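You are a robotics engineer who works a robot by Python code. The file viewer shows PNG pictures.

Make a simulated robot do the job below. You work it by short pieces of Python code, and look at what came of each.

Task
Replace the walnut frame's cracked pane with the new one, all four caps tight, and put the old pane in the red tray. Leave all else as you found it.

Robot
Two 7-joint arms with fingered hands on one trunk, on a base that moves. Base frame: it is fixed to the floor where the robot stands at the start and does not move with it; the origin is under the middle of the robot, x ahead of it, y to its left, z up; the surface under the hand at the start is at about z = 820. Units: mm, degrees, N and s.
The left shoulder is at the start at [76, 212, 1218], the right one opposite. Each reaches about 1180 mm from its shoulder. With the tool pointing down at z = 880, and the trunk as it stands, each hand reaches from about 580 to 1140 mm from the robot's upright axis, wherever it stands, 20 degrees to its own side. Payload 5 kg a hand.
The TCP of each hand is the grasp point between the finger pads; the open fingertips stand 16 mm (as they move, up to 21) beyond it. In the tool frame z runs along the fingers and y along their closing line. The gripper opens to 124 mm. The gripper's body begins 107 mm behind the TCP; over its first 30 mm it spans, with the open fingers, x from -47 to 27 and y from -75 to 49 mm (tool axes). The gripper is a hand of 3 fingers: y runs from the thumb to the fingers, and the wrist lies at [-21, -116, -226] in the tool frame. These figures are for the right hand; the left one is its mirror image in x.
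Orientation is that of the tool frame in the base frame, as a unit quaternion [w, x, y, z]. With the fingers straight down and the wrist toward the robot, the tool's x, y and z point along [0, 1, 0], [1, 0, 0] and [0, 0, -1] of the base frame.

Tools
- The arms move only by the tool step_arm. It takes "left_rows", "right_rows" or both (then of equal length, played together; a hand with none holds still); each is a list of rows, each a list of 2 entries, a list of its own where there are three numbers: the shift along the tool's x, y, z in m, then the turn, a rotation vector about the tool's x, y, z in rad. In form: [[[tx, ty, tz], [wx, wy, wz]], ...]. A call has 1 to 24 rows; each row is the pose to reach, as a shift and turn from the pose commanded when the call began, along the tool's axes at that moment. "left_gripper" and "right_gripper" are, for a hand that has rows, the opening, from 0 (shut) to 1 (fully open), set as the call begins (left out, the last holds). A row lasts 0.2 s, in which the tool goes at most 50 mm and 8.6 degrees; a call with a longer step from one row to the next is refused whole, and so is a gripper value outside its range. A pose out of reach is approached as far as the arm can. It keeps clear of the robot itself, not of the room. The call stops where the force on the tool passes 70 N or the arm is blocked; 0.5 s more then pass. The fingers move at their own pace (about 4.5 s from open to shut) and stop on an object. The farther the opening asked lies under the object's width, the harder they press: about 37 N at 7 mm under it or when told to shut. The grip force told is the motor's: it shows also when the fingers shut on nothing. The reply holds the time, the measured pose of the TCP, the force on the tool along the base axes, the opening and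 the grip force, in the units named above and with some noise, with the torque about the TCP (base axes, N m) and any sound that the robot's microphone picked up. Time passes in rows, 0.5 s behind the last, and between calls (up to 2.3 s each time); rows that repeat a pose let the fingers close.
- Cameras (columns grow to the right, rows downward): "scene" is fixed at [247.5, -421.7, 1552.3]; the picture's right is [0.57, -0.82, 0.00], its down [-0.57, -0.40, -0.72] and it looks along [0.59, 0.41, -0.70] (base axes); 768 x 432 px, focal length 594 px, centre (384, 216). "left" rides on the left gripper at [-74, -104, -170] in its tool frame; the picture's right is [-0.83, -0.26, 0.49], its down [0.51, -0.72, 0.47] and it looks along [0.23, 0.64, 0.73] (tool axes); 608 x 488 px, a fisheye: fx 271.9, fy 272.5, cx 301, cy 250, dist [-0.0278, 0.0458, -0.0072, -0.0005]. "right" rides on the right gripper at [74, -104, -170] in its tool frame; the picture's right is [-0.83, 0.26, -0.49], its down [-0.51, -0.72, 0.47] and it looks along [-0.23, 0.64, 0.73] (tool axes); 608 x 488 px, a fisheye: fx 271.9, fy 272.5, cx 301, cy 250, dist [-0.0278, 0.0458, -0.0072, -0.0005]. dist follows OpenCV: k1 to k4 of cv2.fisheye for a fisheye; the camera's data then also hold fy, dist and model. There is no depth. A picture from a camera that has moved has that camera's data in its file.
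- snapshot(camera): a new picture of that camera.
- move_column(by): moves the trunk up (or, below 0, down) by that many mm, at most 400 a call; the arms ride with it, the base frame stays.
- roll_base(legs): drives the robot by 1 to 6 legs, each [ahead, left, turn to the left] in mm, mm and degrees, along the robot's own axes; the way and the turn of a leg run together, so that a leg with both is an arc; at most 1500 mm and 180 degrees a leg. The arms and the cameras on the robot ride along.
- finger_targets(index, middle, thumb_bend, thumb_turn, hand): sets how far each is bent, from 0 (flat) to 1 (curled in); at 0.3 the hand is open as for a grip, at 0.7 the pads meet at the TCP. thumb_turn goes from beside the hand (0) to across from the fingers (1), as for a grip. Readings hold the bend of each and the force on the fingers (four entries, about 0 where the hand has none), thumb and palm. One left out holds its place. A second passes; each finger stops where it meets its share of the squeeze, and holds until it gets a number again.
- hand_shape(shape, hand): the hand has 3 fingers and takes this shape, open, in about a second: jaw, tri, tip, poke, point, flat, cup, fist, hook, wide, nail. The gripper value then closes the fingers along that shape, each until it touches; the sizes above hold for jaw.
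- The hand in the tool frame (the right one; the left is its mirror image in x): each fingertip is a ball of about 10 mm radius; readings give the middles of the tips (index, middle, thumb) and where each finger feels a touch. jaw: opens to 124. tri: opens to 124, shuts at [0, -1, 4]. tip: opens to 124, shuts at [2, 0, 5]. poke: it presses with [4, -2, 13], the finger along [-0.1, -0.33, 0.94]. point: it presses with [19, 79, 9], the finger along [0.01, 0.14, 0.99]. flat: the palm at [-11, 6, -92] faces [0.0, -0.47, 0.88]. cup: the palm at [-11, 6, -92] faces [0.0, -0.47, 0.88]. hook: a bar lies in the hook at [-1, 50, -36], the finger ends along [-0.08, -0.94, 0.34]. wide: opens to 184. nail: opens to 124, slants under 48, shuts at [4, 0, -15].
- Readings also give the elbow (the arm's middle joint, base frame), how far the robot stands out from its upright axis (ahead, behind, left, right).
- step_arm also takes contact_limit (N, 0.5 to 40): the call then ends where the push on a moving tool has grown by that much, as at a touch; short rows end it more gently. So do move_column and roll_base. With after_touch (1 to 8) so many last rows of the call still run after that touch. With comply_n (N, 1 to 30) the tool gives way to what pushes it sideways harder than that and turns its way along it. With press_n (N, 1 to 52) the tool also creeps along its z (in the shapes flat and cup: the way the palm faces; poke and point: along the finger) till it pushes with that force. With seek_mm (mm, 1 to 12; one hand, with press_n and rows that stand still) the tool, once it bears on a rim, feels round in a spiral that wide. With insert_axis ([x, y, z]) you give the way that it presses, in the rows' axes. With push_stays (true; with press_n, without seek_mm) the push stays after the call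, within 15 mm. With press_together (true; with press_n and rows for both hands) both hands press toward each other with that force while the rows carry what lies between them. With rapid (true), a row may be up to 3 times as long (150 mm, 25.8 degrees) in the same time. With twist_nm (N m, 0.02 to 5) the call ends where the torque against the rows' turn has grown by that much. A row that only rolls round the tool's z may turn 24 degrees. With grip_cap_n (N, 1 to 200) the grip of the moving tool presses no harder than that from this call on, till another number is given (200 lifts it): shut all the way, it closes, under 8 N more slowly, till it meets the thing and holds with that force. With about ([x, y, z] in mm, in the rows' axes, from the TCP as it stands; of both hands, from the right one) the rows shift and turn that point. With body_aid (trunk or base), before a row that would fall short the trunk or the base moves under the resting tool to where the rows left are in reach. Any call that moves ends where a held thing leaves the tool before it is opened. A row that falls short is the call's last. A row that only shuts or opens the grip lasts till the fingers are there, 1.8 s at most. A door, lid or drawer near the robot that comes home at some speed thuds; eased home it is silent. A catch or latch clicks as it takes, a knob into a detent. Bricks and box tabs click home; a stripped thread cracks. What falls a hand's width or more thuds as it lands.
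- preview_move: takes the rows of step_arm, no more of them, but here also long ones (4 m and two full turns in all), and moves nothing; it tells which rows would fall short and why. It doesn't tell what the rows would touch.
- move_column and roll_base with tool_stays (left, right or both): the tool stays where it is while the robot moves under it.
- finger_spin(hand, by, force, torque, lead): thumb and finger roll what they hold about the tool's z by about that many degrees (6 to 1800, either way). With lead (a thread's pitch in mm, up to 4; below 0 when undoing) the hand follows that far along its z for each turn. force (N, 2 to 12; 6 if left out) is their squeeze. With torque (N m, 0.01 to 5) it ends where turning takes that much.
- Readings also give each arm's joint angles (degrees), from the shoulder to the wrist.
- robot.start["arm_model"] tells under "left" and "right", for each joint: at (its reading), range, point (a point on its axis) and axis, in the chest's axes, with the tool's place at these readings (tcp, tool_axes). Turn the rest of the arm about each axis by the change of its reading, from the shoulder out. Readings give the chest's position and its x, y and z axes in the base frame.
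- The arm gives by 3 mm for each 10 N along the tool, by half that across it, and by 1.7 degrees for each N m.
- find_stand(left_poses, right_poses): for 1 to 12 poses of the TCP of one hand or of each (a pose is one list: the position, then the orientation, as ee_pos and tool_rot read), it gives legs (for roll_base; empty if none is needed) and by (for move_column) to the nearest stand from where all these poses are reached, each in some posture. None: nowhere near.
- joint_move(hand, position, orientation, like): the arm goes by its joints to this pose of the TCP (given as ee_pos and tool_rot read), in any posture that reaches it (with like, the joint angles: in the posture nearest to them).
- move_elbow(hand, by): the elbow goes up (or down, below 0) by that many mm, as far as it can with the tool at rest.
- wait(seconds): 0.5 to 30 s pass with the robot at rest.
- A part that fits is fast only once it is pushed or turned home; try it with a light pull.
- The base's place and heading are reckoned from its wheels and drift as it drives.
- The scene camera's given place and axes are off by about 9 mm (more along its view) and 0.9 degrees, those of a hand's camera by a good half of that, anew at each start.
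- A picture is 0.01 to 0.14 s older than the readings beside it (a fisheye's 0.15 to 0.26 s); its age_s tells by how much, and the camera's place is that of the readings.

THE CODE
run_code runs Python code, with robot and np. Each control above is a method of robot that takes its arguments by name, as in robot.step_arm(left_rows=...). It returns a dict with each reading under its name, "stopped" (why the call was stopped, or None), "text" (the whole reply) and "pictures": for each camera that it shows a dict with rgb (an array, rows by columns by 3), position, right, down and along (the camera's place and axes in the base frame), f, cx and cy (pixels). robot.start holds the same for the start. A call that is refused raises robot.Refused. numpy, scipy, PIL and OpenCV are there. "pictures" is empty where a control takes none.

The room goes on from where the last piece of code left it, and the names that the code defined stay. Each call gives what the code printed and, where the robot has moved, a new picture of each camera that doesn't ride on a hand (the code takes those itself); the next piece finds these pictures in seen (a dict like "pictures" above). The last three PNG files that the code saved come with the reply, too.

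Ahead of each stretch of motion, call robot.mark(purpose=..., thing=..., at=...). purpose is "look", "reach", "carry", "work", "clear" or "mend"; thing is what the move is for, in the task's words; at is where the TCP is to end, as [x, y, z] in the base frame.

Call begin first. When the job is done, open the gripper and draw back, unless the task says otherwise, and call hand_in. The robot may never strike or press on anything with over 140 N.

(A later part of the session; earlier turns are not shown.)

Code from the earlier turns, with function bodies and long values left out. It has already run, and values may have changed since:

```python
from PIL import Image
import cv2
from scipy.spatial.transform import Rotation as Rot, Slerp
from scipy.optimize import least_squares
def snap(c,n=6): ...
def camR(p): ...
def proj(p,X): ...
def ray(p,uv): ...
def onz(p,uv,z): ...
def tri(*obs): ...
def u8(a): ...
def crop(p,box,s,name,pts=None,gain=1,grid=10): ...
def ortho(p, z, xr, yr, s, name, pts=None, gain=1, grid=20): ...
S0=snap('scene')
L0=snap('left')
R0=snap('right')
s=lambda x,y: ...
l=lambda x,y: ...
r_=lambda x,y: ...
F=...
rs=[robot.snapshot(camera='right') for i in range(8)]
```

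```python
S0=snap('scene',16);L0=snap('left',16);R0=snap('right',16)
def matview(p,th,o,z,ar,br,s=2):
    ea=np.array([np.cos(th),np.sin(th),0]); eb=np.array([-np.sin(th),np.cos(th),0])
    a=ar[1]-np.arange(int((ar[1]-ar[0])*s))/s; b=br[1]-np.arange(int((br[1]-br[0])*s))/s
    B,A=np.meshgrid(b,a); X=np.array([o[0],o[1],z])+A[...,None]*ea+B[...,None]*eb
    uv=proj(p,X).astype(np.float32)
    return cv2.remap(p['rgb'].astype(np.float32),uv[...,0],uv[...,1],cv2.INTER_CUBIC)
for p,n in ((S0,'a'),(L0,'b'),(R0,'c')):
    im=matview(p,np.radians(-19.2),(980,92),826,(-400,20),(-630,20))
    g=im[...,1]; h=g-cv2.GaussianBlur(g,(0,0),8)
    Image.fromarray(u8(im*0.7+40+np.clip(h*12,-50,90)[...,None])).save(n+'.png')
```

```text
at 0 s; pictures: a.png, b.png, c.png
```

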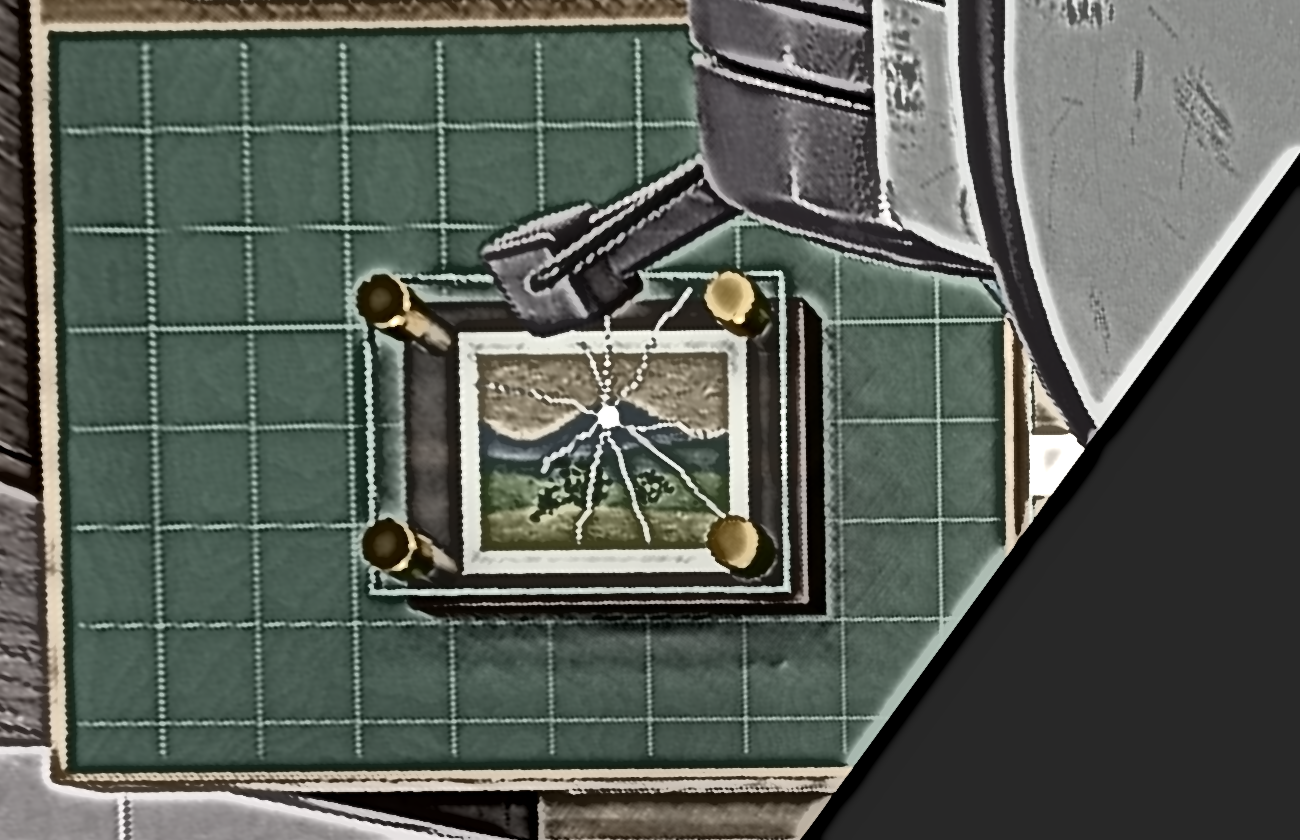

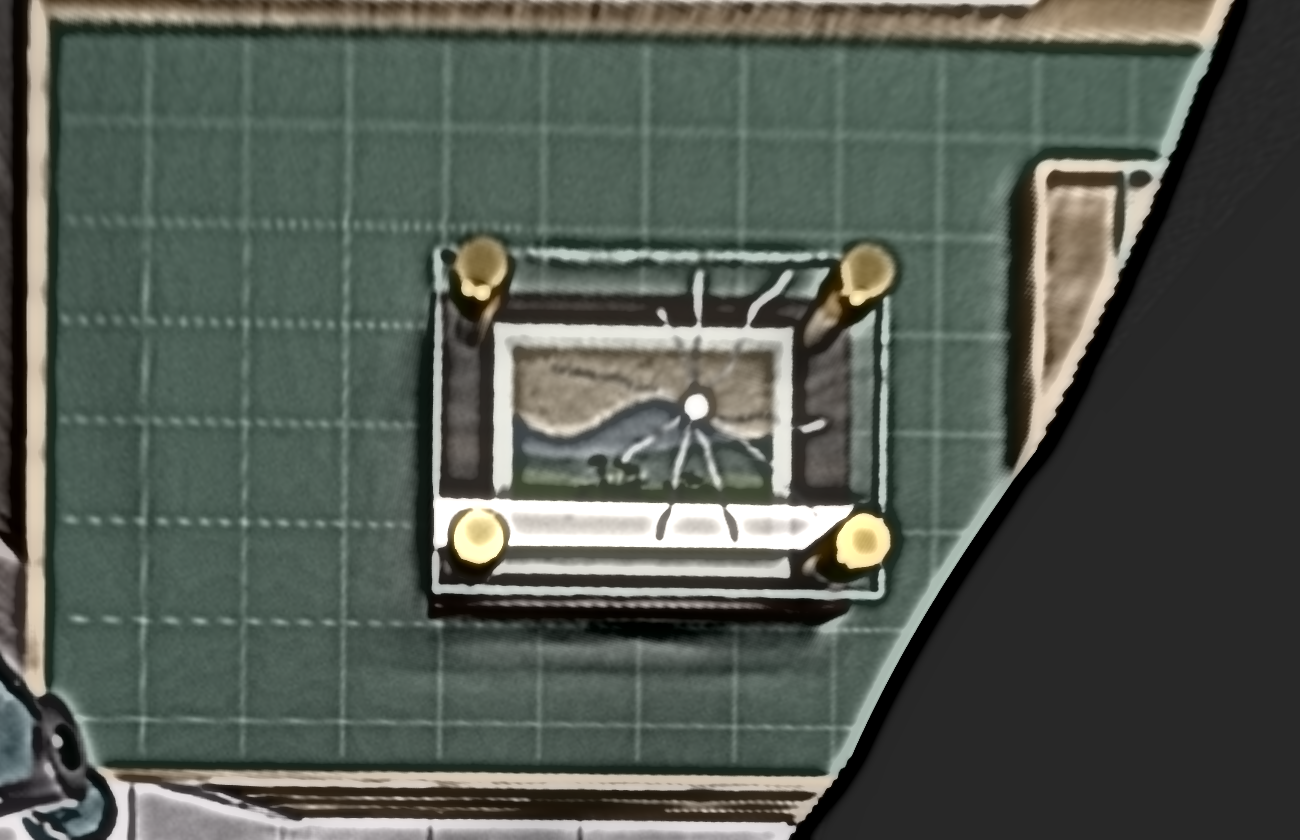

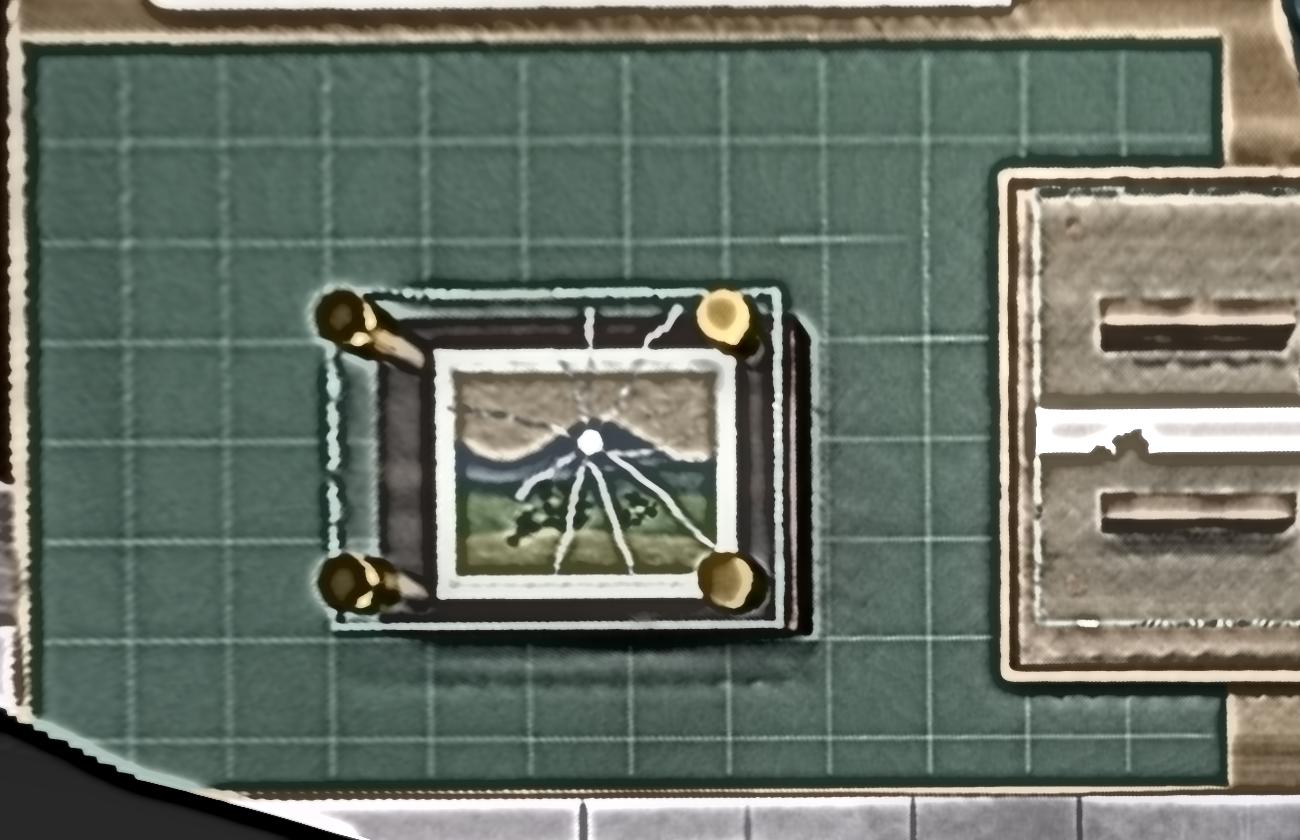

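```python
from scipy.ndimage import map_coordinates, gaussian_filter1d
def T_(R,t):
    T=np.eye(4);T[:3,:3]=R;T[:3,3]=t;return T
inv=np.linalg.inv
def camT(p): return T_(camR(p),p['position'])
def withT(p,T):
    q=dict(p);q['position']=T[:3,3].copy();q['right']=T[:3,0].copy();q['down']=T[:3,1].copy();q['along']=T[:3,2].copy();return q
def dT(x): return T_(Rot.from_rotvec(np.radians(x[3:6])).as_matrix(),x[:3])
def Tz(x,y,z,th): return T_(Rot.from_euler('z',th,degrees=True).as_matrix(),[x,y,z])
def ap(T,X): return np.asarray(X,float)@T[:3,:3].T+T[:3,3]
def samp(img,uv):
    return map_coordinates(img,[uv[...,1],uv[...,0]],order=1,cval=0)
SEG=[]
for k in range(1,8):
    for j in range(12):
        for o in (15,35): SEG.append((np.array([-50.*k,-50.*j-o,0]),0))
for k in range(1,12):
    for j in range(7):
        for o in (15,35): SEG.append((np.array([-50.*j-o,-50.*k,0]),1))
def gridmeas(q,w):
    rgb=q['rgb'].astype(float); g=rgb.mean(-1)
    green=((rgb[...,1]>rgb[...,0]*1.15)&(rgb[...,1]>rgb[...,2]*1.06)&(rgb[...,1]>25)).astype(float)
    out=[]; n=np.arange(-w-3,w+3.01,0.25); t=np.arange(-10,10.01,0.5)
    for c,ax in SEG:
        e=np.eye(3); X=c+n[:,None,None]*e[ax]+t[None,:,None]*e[1-ax]
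        uv=proj(q,X)
        if samp(green,uv).mean()<0.995: continue
        pr=samp(g,uv).mean(1)
        h=gaussian_filter1d(pr,3,mode='nearest'); 
        h=h[12:-12]-0.5*(h[:-24]+h[24:]); nn=n[12:-12]
        i=np.argmax(h)
        if i==0 or i==len(h)-1 or h[i]<0.012*pr.mean() or h[i]>0.25*pr.mean(): continue
        d=nn[i]+0.25*0.5*(h[i-1]-h[i+1])/(h[i-1]-2*h[i]+h[i+1])
        out.append((proj(q,c+d*e[ax]),c,ax))
    return out
def gridres(q,ms):
    uv=np.array([m[0] for m in ms]); C=np.array([m[1] for m in ms]); E=np.eye(3)[[1-m[2] for m in ms]]
    a=proj(q,C); b=proj(q,C+E); t=b-a; t/=np.linalg.norm(t,axis=1)[:,None]
    d=uv-a; return d[:,0]*t[:,1]-d[:,1]*t[:,0]
def gridfit(q,ws=(8,4,2.5,2),verbose=True):
    for w in ws:
        ms=gridmeas(q,w); T0=camT(q)
        f=lambda x:np.r_[gridres(withT(q,T0@dT(x)),ms),x[:3]*0.01,x[3:]*0.1]
        sol=least_squares(f,np.zeros(6),loss='cauchy',f_scale=0.3 if w<5 else 1.0)
        q=withT(q,T0@dT(sol.x))
    r=gridres(q,ms); q['ms']=ms
    sg=1.48*np.median(abs(r)); q['cov']=inv(sol.jac.T@sol.jac)*sg**2
    if verbose: print('grid n',len(ms),'sig',round(sg,3),'sd',np.sqrt(np.diag(q['cov'])))
    return q
def init(px,py,dth): return Tz(980,92,826,-19.2)@Tz(20-py/2,20-px/2,0,dth)
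Sm=gridfit(withT(S0,inv(init(48,31,0.9))@camT(S0)))
Lm=gridfit(withT(L0,inv(init(50,23,-0.7))@camT(L0)))
Rm=gridfit(withT(R0,inv(init(24,43,0.5))@camT(R0)))
for p,q in ((S0,Sm),(L0,Lm),(R0,Rm)):
    T=camT(p)@inv(camT(q)); print(ap(T,[-225,-280,0]),Rot.from_matrix(T[:3,:3]).as_euler('xyz',degrees=True))
for k,v in F.items():
    ob=[(p,uv) for p,uv in zip((Sm,Lm,Rm),v) if uv is not None]
    print(k,*tri(*ob))
```

```text
grid n 149 sig 0.112 sd [0.39 0.44 0.19 0.02 0.02 0.01]
grid n 150 sig 0.163 sd [0.29 0.39 0.22 0.05 0.04 0.02]
grid n 190 sig 0.148 sd [0.27 0.29 0.17 0.03 0.03 0.02]
[690.48 -98.1  813.07] [ -0.38  -1.13 -18.82]
[ 682.92 -102.72  821.83] [  0.56  -0.2  -19.81]
[678.36 -91.9  824.3 ] [  0.16  -0.23 -18.87]
capFL [-166.29 -211.15   57.8 ] [np.float64(0.2), np.float64(0.3), np.float64(0.2)]
capNL [-280.23 -211.03   56.97] [np.float64(0.6), np.float64(0.5), np.float64(0.3)]
capFR [-166.2  -374.71   56.81] [np.float64(0.4), np.float64(0.4), np.float64(0.2)]
capNR [-280.42 -375.02   56.68] [np.float64(0.4), np.float64(0.5), np.float64(0.2)]
crack [-216.14 -308.67   43.82] [np.float64(0.0), np.float64(0.1), np.float64(0.1)]
pNL [-298.61 -193.43   43.04] [np.float64(0.5), np.float64(0.8), np.float64(0.6)]
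pNR [-298.16 -393.14   42.69] [np.float64(0.1), np.float64(0.1), np.float64(0.0)]
pFR [-147.14 -391.79   41.86] [np.float64(0.1), np.float64(0.1)]
matFL [-164.57 -222.17   22.23] [np.float64(0.1), np.float64(0.1), np.float64(0.2)]
matNL [-281.7  -219.29   18.11] [np.float64(0.2), np.float64(0.2)]
baseNRb [-298.06 -392.05    2.49] [np.float64(0.6), np.float64(1.1), np.float64(0.5)]
baseNRt [-296.87 -391.78   21.63] [np.float64(0.4), np.float64(0.9), np.float64(0.5)]
at 0 s; pictures: none, as the robot has not moved
```

```python
def q2R(q): return Rot.from_quat([q[1],q[2],q[3],q[0]]).as_matrix()
def R2q(R):
    q=Rot.from_matrix(R).as_quat(); return [float(q[3]),float(q[0]),float(q[1]),float(q[2])]
def toolT(r,h): return T_(q2R(r[h+'_tool_rot']),r[h+'_ee_pos'])
st=robot.start
print(st['right_ee_pos'],st['right_tool_rot'],st['left_tool_rot'])
np.set_printoptions(precision=4)
print(inv(toolT(st,'right'))@camT(R0)); print(inv(toolT(st,'left'))@camT(L0))
np.set_printoptions(precision=2)
def ball(p,c,r=10,n=40):
    d=c-p['position'];d/=np.linalg.norm(d);a=np.cross(d,[0.3,0.2,1]);a/=np.linalg.norm(a);b=np.cross(d,a)
    t=np.linspace(0,2*np.pi,n,endpoint=False)[:,None]
    return proj(p,c+r*(np.cos(t)*a+np.sin(t)*b))
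pts=np.vstack([ball(R0,c) for c in ap(toolT(st,'right'),st['right_fingertips'])])
crop(R0,(240,190,380,420),5,'a.png',pts,gain=1.5)
pts=np.vstack([ball(L0,c) for c in ap(toolT(st,'left'),st['left_fingertips'])])
crop(L0,(222,190,362,420),5,'b.png',pts,gain=1.8)
```

```text
[583.1, -373.3, 1062.1] [0.001, 0.707, 0.707, 0.0] [-0.001, 0.707, 0.707, 0.001]
[[  -0.8304   -0.5074   -0.2302   73.7585]
 [   0.264    -0.7222    0.6394 -101.6585]
 [  -0.4906    0.4702    0.7336 -170.8485]
 [   0.        0.        0.        1.    ]]
[[  -0.8316    0.5056    0.2298  -73.4205]
 [  -0.2617   -0.7217    0.6408 -104.1   ]
 [   0.4898    0.4728    0.7325 -169.6084]
 [   0.        0.        0.        1.    ]]
at 0 s; pictures: a.png, b.png
```

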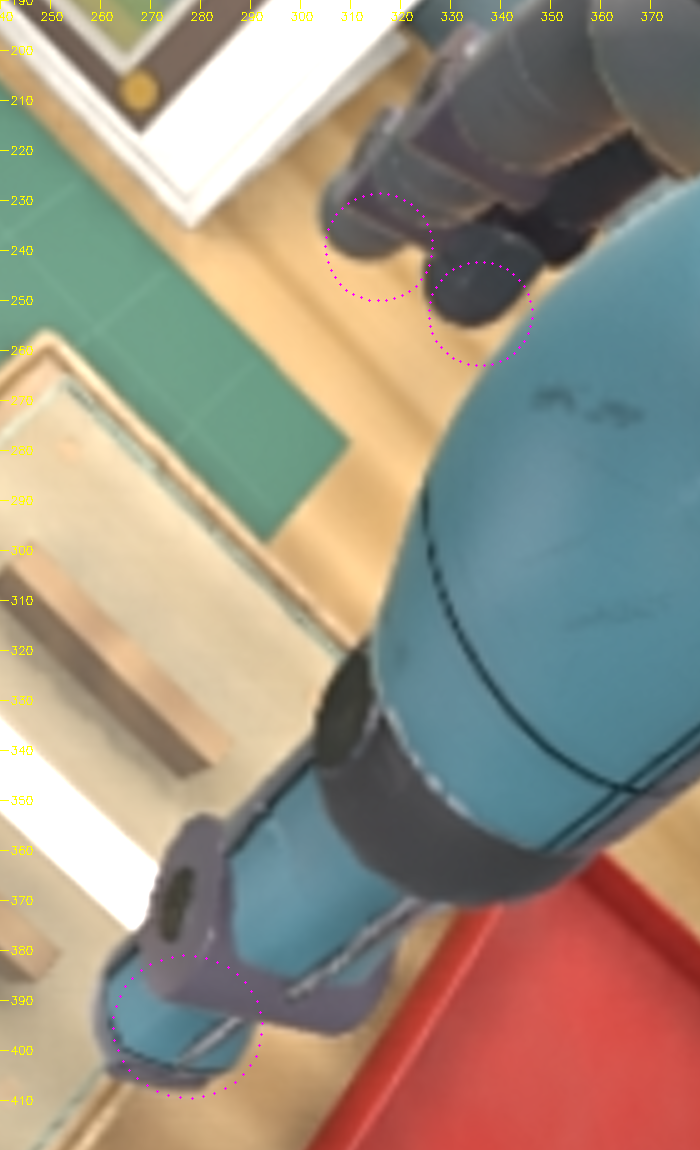

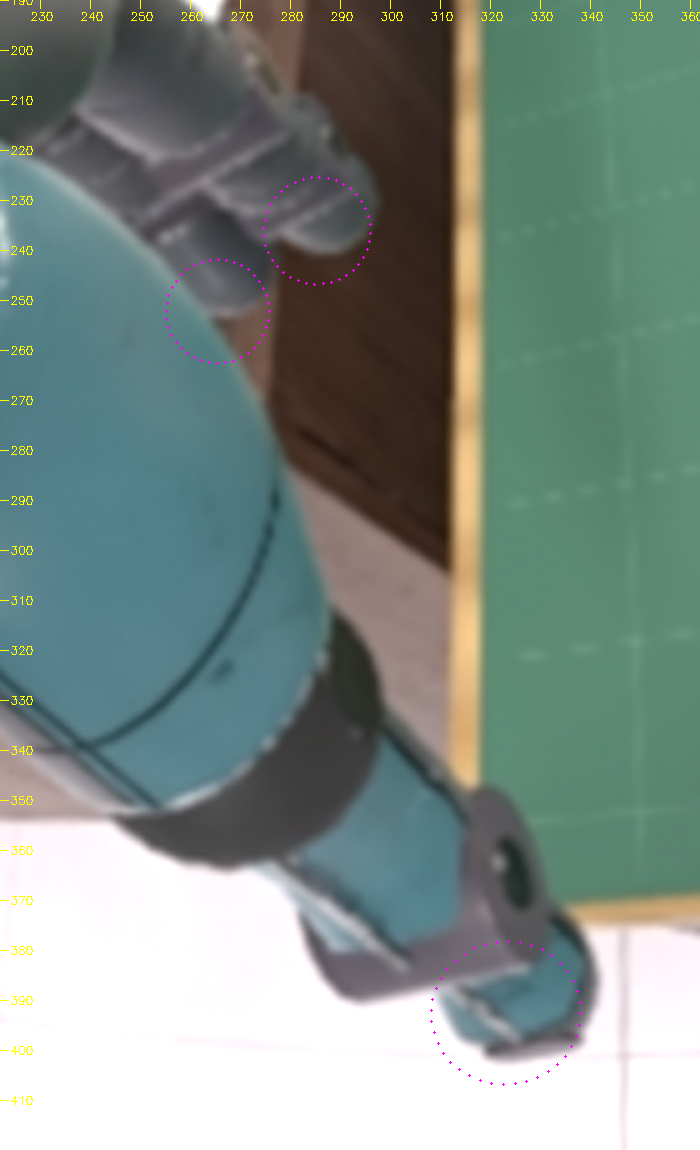

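```python
def logT(T): return np.r_[T[:3,3],np.degrees(Rot.from_matrix(T[:3,:3]).as_rotvec())]
def f(x):
    M=Tz(*x); o=[]
    for p,q,sp,sr in ((S0,Sm,7,0.6),(L0,Lm,3,0.35),(R0,Rm,3,0.35)):
        d=logT(inv(camT(p))@M@camT(q)); o+=list(d[:3]/sp)+list(d[3:]/sr)
    return np.array(o+[(x[2]-821)/2])
sol=least_squares(f,[980,92,822,-19.2]); M=Tz(*sol.x); MX=sol.x; print(sol.x,sol.fun)
FC=np.array([-223.3,-292.9])
CAP={'FL':FC+[57,82],'NL':FC+[-57,82],'FR':FC+[57,-82],'NR':FC+[-57,-82]}
for k,v in CAP.items(): print(k,ap(M,[*v,57]))
RD=np.array([[0,1,0],[1,0,0],[0,0,-1.]])
def down(pos,psi): return T_(Rot.from_euler('z',psi,degrees=True).as_matrix()@RD,np.asarray(pos,float))
def rel(T0,T):
    D=inv(T0)@T; return [(D[:3,3]/1000).tolist(),Rot.from_matrix(D[:3,:3]).as_rotvec().tolist()]
T0=toolT(st,'right')
for psi in (26,-19):
  rows=[rel(T0,down(ap(M,[*CAP[k],z]),psi)) for k in ('NR','FR','FL','NL') for z in (110,60)]+[rel(T0,down(ap(M,[a,b,18]),psi)) for a,b in ((-95,-200),(-95,-400),(-250,-130))]
  print(robot.preview_move(right_rows=rows)['text'])
rows=[rel(T0,down(ap(M,[*FC,45]),-19)),rel(T0,down([530,-660,950],-19)),rel(T0,down([530,-660,835],-19)),rel(T0,down([610,-390,950],71)),rel(T0,down([610,-390,850],71))]
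print(robot.preview_move(right_rows=rows)['text'])
```

```text
[985.33  90.64 821.28 -19.38] [ 0.59 -0.72 -1.57 -0.6  -0.66  2.01 -1.28  1.5   0.31 -1.16  0.92 -1.49
  1.14  0.61  1.19 -1.41  0.47  0.74  0.14]
FL [758.46 -53.12 878.28]
NL [650.92 -15.29 878.28]
FR [ 704.04 -207.83  878.28]
NR [ 596.5  -170.    878.28]
right hand would fall short: row 11 (row 11: joint 1, 2 at its end (1 is at the shoulder); short by 11.0 mm and 0.0 degrees; another posture of the arm reaches the last pose; with body_aid the robot looks for a place from which the rows are in reach)
right fingertips at the last pose, as now bent (base frame): [[767.0, 90.0, 836.0], [779.0, 68.0, 835.0], [643.0, 20.0, 838.0]]
right hand would fall short: row 7, 8, 9, 11 (row 7: joint 1, 2 at its end (1 is at the shoulder); short by 31.0 mm and 0.0 degrees; another posture of the arm reaches the last pose; with body_aid the robot looks for a place from which the rows are in reach)
right fingertips at the last pose, as now bent (base frame): [[777.0, 37.0, 836.0], [770.0, 13.0, 835.0], [639.0, 75.0, 838.0]]
every row is in reach
right fingertips at the last pose, as now bent (base frame): [[626.0, -320.0, 846.0], [650.0, -327.0, 845.0], [588.0, -458.0, 848.0]]
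at 0 s; pictures: scene
```

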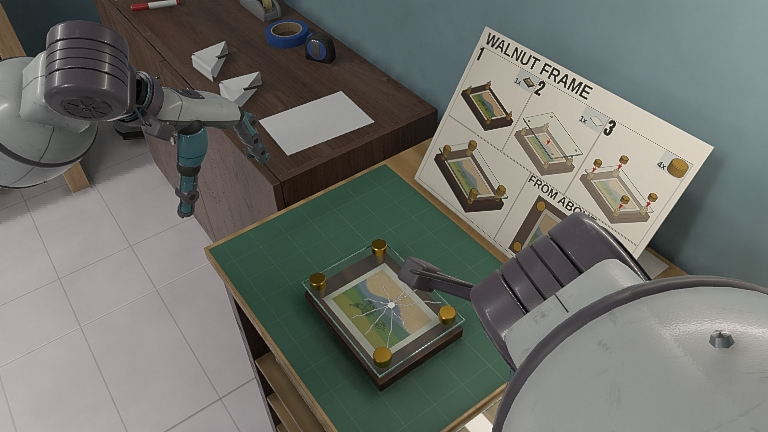

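```python
CMD={'right':down([584.0,-373.3,1062.4],0),'left':down([642.4,134.1,1007.2],0)}
LAST={'r':st}; LOG=[]
def psi_of(T): return np.degrees(np.arctan2(T[1,1],T[0,1]))
def show(r,h='right',full=False):
    LAST['r']=r; LOG.append(r)
    if full: print(r['text']); return
    T=toolT(r,h); tilt=np.degrees(T[:2,2])
    print('t',r['t'],'stop:',r['stopped'],'| pos',r[h+'_ee_pos'],'psi %.2f'%psi_of(T),'tilt',tilt,'F',r[h+'_contact_force'],'M',r[h+'_torque'],'w',r[h+'_gripper_width'],'g',r[h+'_grasp_force'])
    print('   tips',r[h+'_fingertips'],'ff',r[h+'_finger forces'],'bend',r[h+'_bend'])
    ex={k:v for k,v in r.items() if k not in st}
    if ex: print('   ',ex)
def path(T0,wps,v=35,w=6.5,blend=25,nmin=3,rot_span=None):
    # rounded polyline through wps (poses); rotation is spread over the way
    Ts=[T0]+list(wps); Pn=[T[:3,3] for T in Ts]; pts=[Pn[0]]
    for i in range(1,len(Pn)-1):
        a,b,c=Pn[i-1],Pn[i],Pn[i+1]; la=np.linalg.norm(b-a);lc=np.linalg.norm(c-b)
        pa=b+(a-b)*min(blend/la,0.5); pc=b+(c-b)*min(blend/lc,0.5)
        for t in np.linspace(0,1,12): pts.append((1-t)**2*pa+2*t*(1-t)*b+t*t*pc)
    pts.append(Pn[-1]); pts=np.array(pts); sl=np.r_[0,np.cumsum(np.linalg.norm(np.diff(pts,axis=0),axis=1)+1e-9)]; L=sl[-1]
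    rv=Rot.from_matrix(T0[:3,:3].T@Ts[-1][:3,:3]).as_rotvec()
    for n in range(nmin,200):
        t=np.arange(1,n+1)/n; acc=min(0.5,3.0/n)
        u=np.where(t<acc,t*t/(2*acc),np.where(t>1-acc,1-acc-(1-t)**2/(2*acc),t-acc/2))/(1-acc)
        if rot_span: 
            ur=np.clip((u*L-rot_span[0])/(L-rot_span[0]-rot_span[1]),0,1); ur=0.5*ur+0.5*(3*ur**2-2*ur**3)
        else: ur=u
        if np.diff(np.r_[0,u]).max()*L<=v and np.diff(np.r_[0,ur]).max()*np.degrees(np.linalg.norm(rv))<=w: break
    return [T_(T0[:3,:3]@Rot.from_rotvec(rv*b).as_matrix(),[np.interp(a*L,sl,pts[:,k]) for k in range(3)]) for a,b in zip(u,ur)]
def run(Ts,h='right',grip=None,**kw):
    for i in range(0,len(Ts),24):
        ch=Ts[i:i+24]; a={h+'_rows':[rel(CMD[h],T) for T in ch]}
        if grip is not None and i==0: a[h+'_gripper']=float(grip)
        r=robot.step_arm(**a,**kw); show(r,h)
        if r['stopped'] or 'press_n' in kw or 'comply_n' in kw:
            Tm=toolT(r,h); CMD[h]=Tm if 'comply_n' in kw else T_(ch[-1][:3,:3] if np.allclose(ch[-1][:3,:3],CMD[h][:3,:3],atol=1e-3) else Tm[:3,:3],Tm[:3,3])
            if r['stopped']: break
        else: CMD[h]=ch[-1]
    return r
def go(wps,h='right',grip=None,hold=0,pk={},**kw):
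    Ts=path(CMD[h],wps,**pk); return run(Ts+[Ts[-1]]*hold,h,grip,**kw)
def mark(p,thing,T): robot.mark(purpose=p,thing=thing,at=[round(float(x),1) for x in (T[:3,3] if np.ndim(T)==2 else T)])
PSI=26
tgt=down(ap(M,[*CAP['NR'],100]),PSI)
mark('reach','near right cap',ap(M,[*CAP['NR'],60]))
r=robot.hand_shape(shape='tip',hand='right'); show(r)
r=go([tgt],grip=40/124,hold=0)
print(r['text']); print(r['pictures'].keys())
```

```text
t 0.9 stop: None | pos [583.0, -373.3, 1062.2] psi 0.00 tilt [ 0.08 -0.08] F [0.3, 0.1, -0.9] M [0.0, -0.01, 0.02] w 119.1 g 0.1
   tips [[1.7, 66.7, 2.8], [-13.5, -4.1, -50.7], [0.0, -71.6, 2.3]] ff [0.0, 0.0, 0.1, 0.0, 0.0, 0.1] bend [0.32, 0.9, 0.3, 0.97]
t 3.6 stop: None | pos [595.9, -169.4, 920.8] psi 25.83 tilt [ 0.1  -0.06] F [0.2, -0.2, 0.6] M [0.03, -0.02, -0.01] w 38.4 g 0.0
   tips [[1.2, 28.4, 5.0], [-13.4, -3.5, -57.8], [-0.2, -31.4, 3.2]] ff [0.1, 0.0, 0.1, 0.0, 0.0, 0.0] bend [0.56, 0.93, 0.57, 1.0]
    {"right joints allow a turn about the tool's z of": [110.0, -30.0]}
t: 3.6
left_ee_pos: [642.4, 134.2, 1007.5]
left_tool_rot: [-0.001, 0.707, 0.707, 0.001]
left_contact_force: [-0.4, 0.1, -0.3]
left_torque: [-0.03, 0.01, 0.02]
left_gripper_width: 123.6
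left_grasp_force: 0.0
left_shape: jaw
left_bend: [0.3, 0.3, 0.3, 0.97]
left_finger forces: [0.0, 0.0, 0.0, 0.0, 0.0, 0.1]
left_fingertips: [[-9.5, 71.8, 3.0], [16.2, 70.6, 5.8], [-0.2, -71.8, 2.1]]
left_joint angles: [77.9, 39.3, -39.6, 130.2, 40.0, -108.1, 55.7]
left_elbow: [386.4, 495.2, 987.4]
right_ee_pos: [595.9, -169.4, 920.8]
right_tool_rot: [0.001, 0.531, 0.847, 0.0]
right_contact_force: [0.2, -0.2, 0.6]
right_torque: [0.03, -0.02, -0.01]
right_gripper_width: 38.4
right_grasp_force: 0.0
right_shape: tip
right_bend: [0.56, 0.93, 0.57, 1.0]
right_finger forces: [0.1, 0.0, 0.1, 0.0, 0.0, 0.0]
right_fingertips: [[1.2, 28.4, 5.0], [-13.4, -3.5, -57.8], [-0.2, -31.4, 3.2]]
right_joint angles: [-20.3, 131.5, 29.4, 133.3, 44.0, -34.4, 80.2]
right_elbow: [345.5, -558.9, 1410.5]
right joints allow a turn about the tool's z of: [110.0, -30.0]
trunk travel left (down, up): [-413.0, 150.0]
robot x, y, heading: [-0.9, -0.0, -0.3]
stands out: [738.0, 266.0, 590.0, 651.0]
chest position: [58.7, 0.2, 1228.9]
chest axes: [[0.8765, 0.0, -0.4814], [0.0, 1.0, -0.0001], [0.4814, 0.0001, 0.8765]]
dict_keys([])
at 4 s; pictures: scene
```

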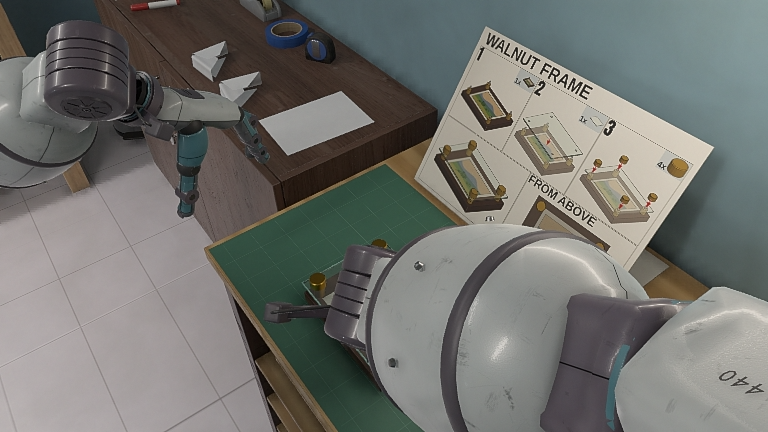

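```python
R1=snap('right',10);L1=snap('left',10); r1=r
np.set_printoptions(precision=4)
print(inv(toolT(r,'right'))@camT(R1)); print(inv(toolT(r,'left'))@camT(L1))
np.set_printoptions(precision=2)
Xr=inv(camT(R0))@M@camT(Rm)
R1m=gridfit(withT(R1,inv(M)@camT(R1)@Xr))
print(logT(inv(camT(R1))@M@camT(R1m)),logT(Xr))
L1m=gridfit(withT(L1,camT(Lm))); print(logT(inv(camT(Lm))@camT(L1m)))
crop(R1,(0,0,608,488),2,'a.png',grid=50,gain=1.2)
crop(L1,(350,100,608,380),4,'b.png',grid=50,gain=1.2)
```

```text
[[  -0.8293   -0.5082   -0.2326   74.1608]
 [   0.262    -0.7211    0.6414 -102.6576]
 [  -0.4936    0.4709    0.7311 -169.0351]
 [   0.        0.        0.        1.    ]]
[[  -0.8315    0.5056    0.2299  -73.5205]
 [  -0.2616   -0.7217    0.6409 -104.1   ]
 [   0.49      0.4728    0.7324 -169.6087]
 [   0.        0.        0.        1.    ]]
grid n 123 sig 0.148 sd [0.19 0.21 0.11 0.03 0.03 0.02]
[ 4.24  2.16  3.53 -0.58  0.17  0.22] [ 3.41  1.83  3.57 -0.49  0.16  0.26]
grid n 145 sig 0.159 sd [0.29 0.35 0.21 0.04 0.04 0.03]
[-0.05 -0.45  0.04 -0.05 -0.02  0.04]
at 4 s; pictures: a.png, b.png
```

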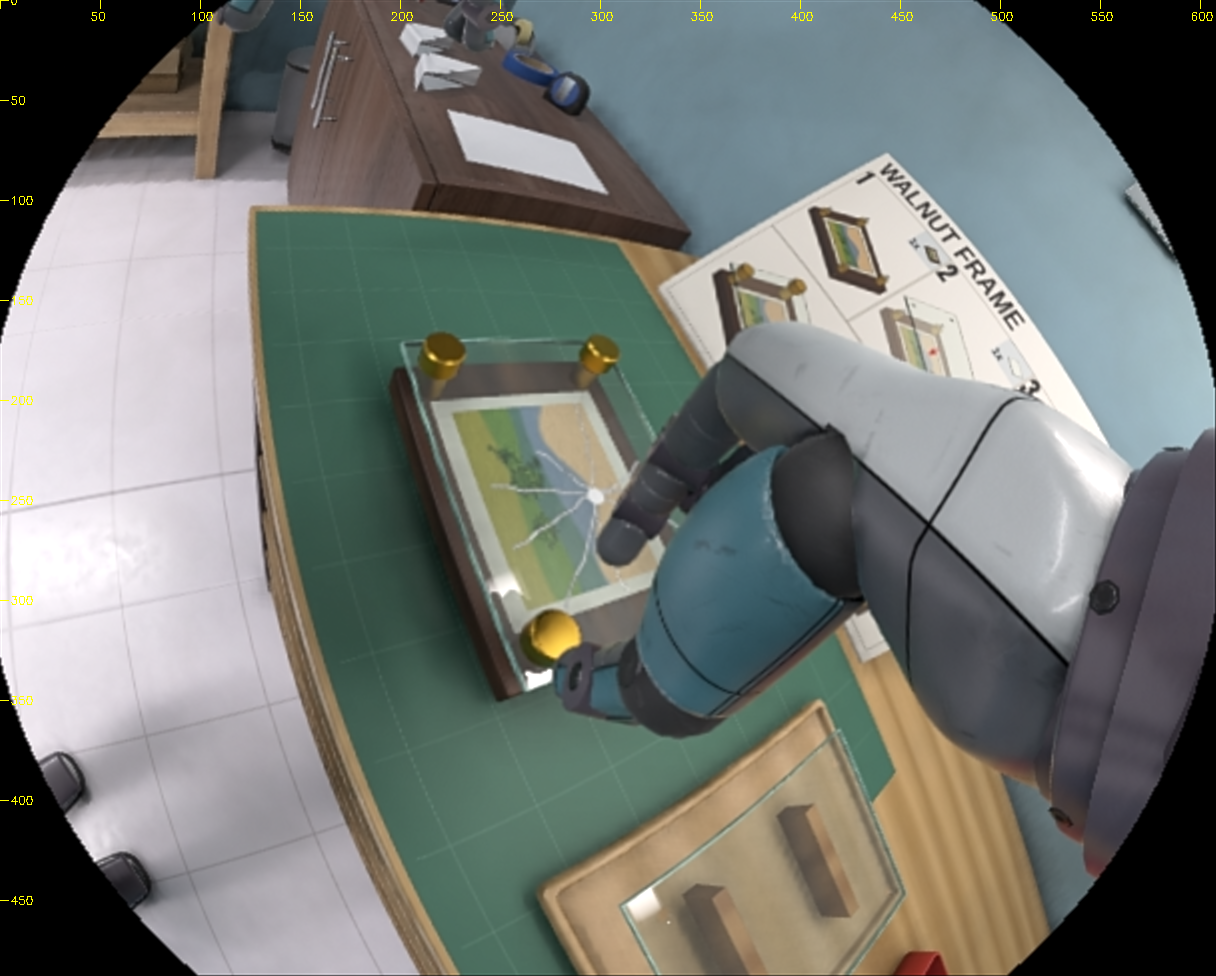

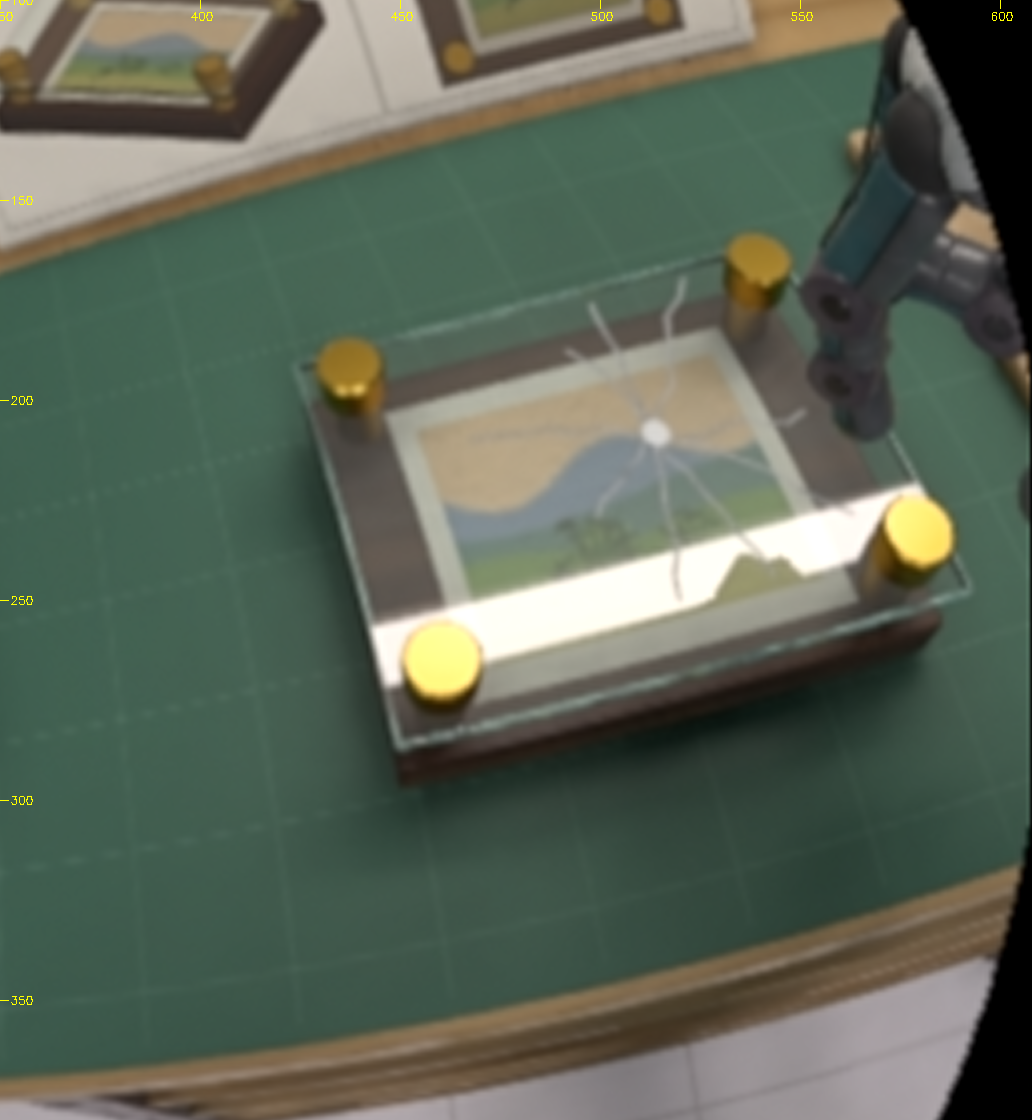

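```python
for rr,q in ((LOG[0],Rm),(r1,R1m)): print(logT(inv(toolT(rr,'right'))@M@camT(q)))
def circ(c,r,z,n=36):
    t=np.linspace(0,2*np.pi,n,endpoint=False); return np.c_[c[0]+r*np.cos(t),c[1]+r*np.sin(t),np.full(n,z)]
tipsM=ap(inv(M)@toolT(r1,'right'),r1['right_fingertips'])
def capspts(q): return np.vstack([proj(q,circ(c,12,z,24)) for c in CAP.values() for z in (57,43.3)])
a=crop(R1m,(250,245,340,365),9,'a.png',np.vstack([ball(R1m,c) for c in tipsM]+[capspts(R1m)]),gain=1.6)
b=crop(L1m,(520,150,608,260),9,'b.png',np.vstack([ball(L1m,c) for c in tipsM]+[capspts(L1m)]),gain=1.8)
b=crop(R1m,(190,155,320,215),9,'c.png',capspts(R1m),gain=1.4)
```

```text
[  69.17  -99.7  -168.94  -31.92   48.27  144.68]
[  68.73 -100.84 -167.53  -32.24   48.3   144.6 ]
at 4 s; pictures: a.png, b.png, c.png
```

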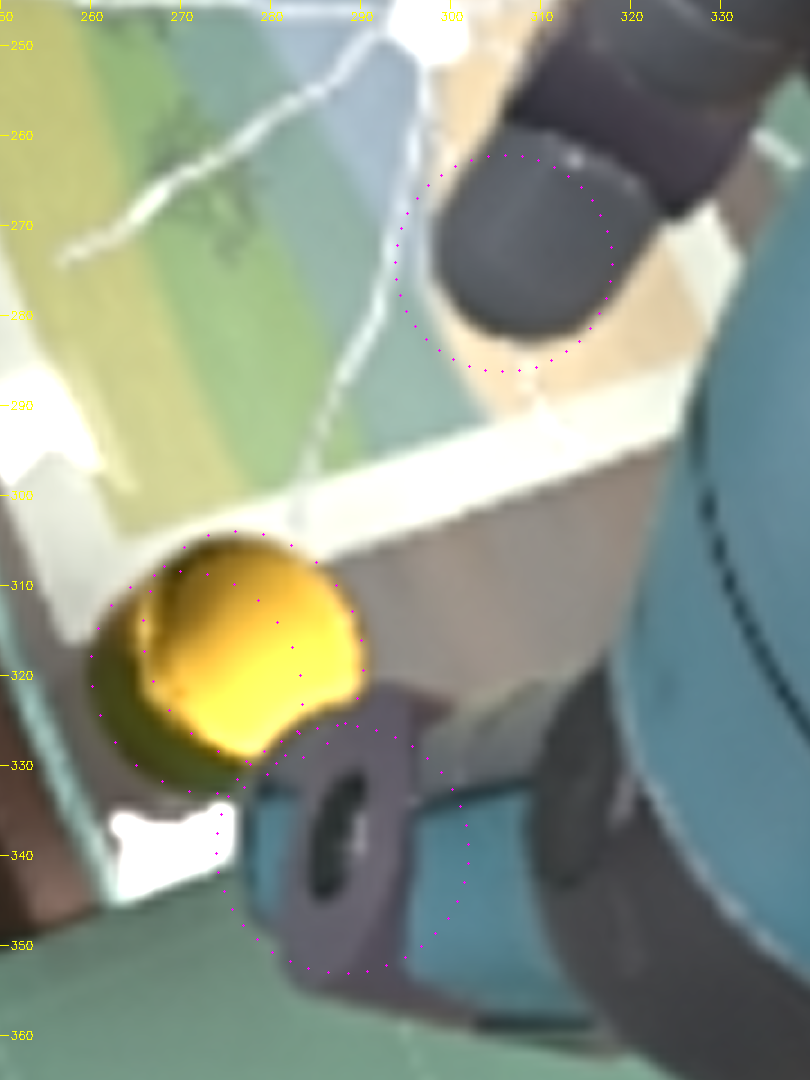

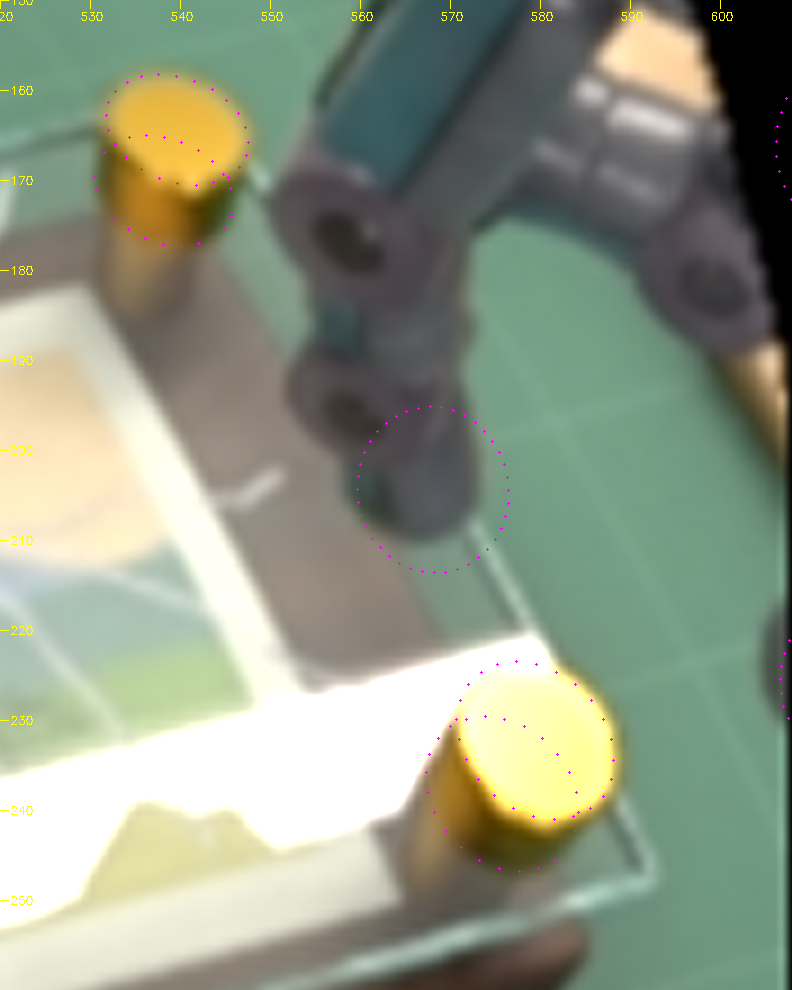

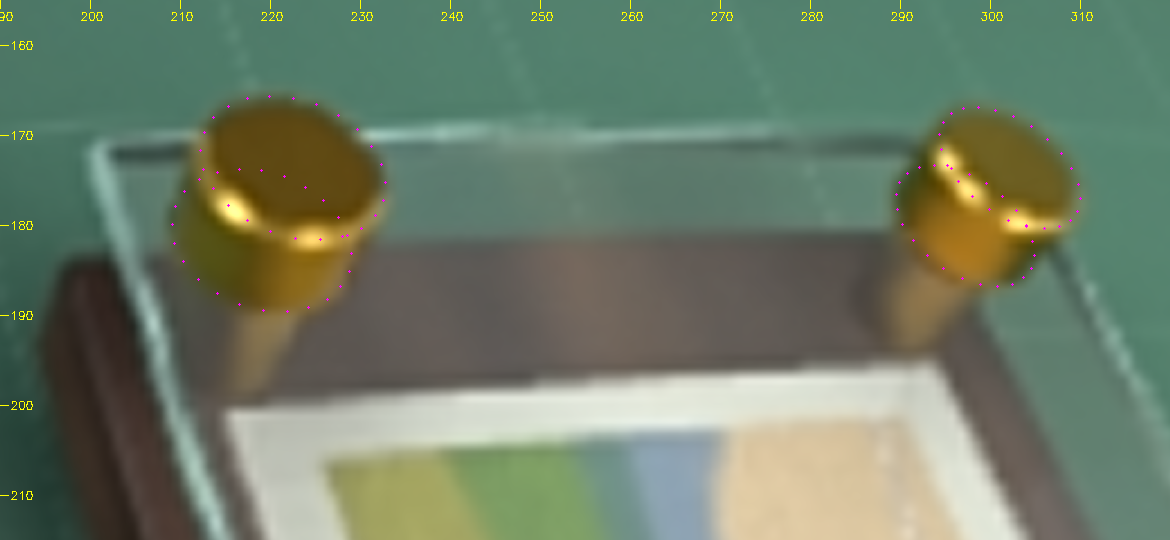

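```python
X,e=tri((R1m,(308.8,271.9)),(L1m,(565.8,202.3)))
print(X,e,ap(inv(toolT(r1,'right'))@M,X))
# new pane, from R0 and R1
crop(R1m,(260,340,480,488),6,'a.png',gain=1.3)
for q,n in ((Rm,'b'),(R1m,'c')):
    ortho(q,30,(-340,-50),(-690,-470),4,n+'.png',gain=1.3)
```

```text
[-258.44 -352.28   94.68] [np.float64(0.2), np.float64(0.2)] [-0.38 31.73  4.87]
at 4 s; pictures: a.png, b.png, c.png
```

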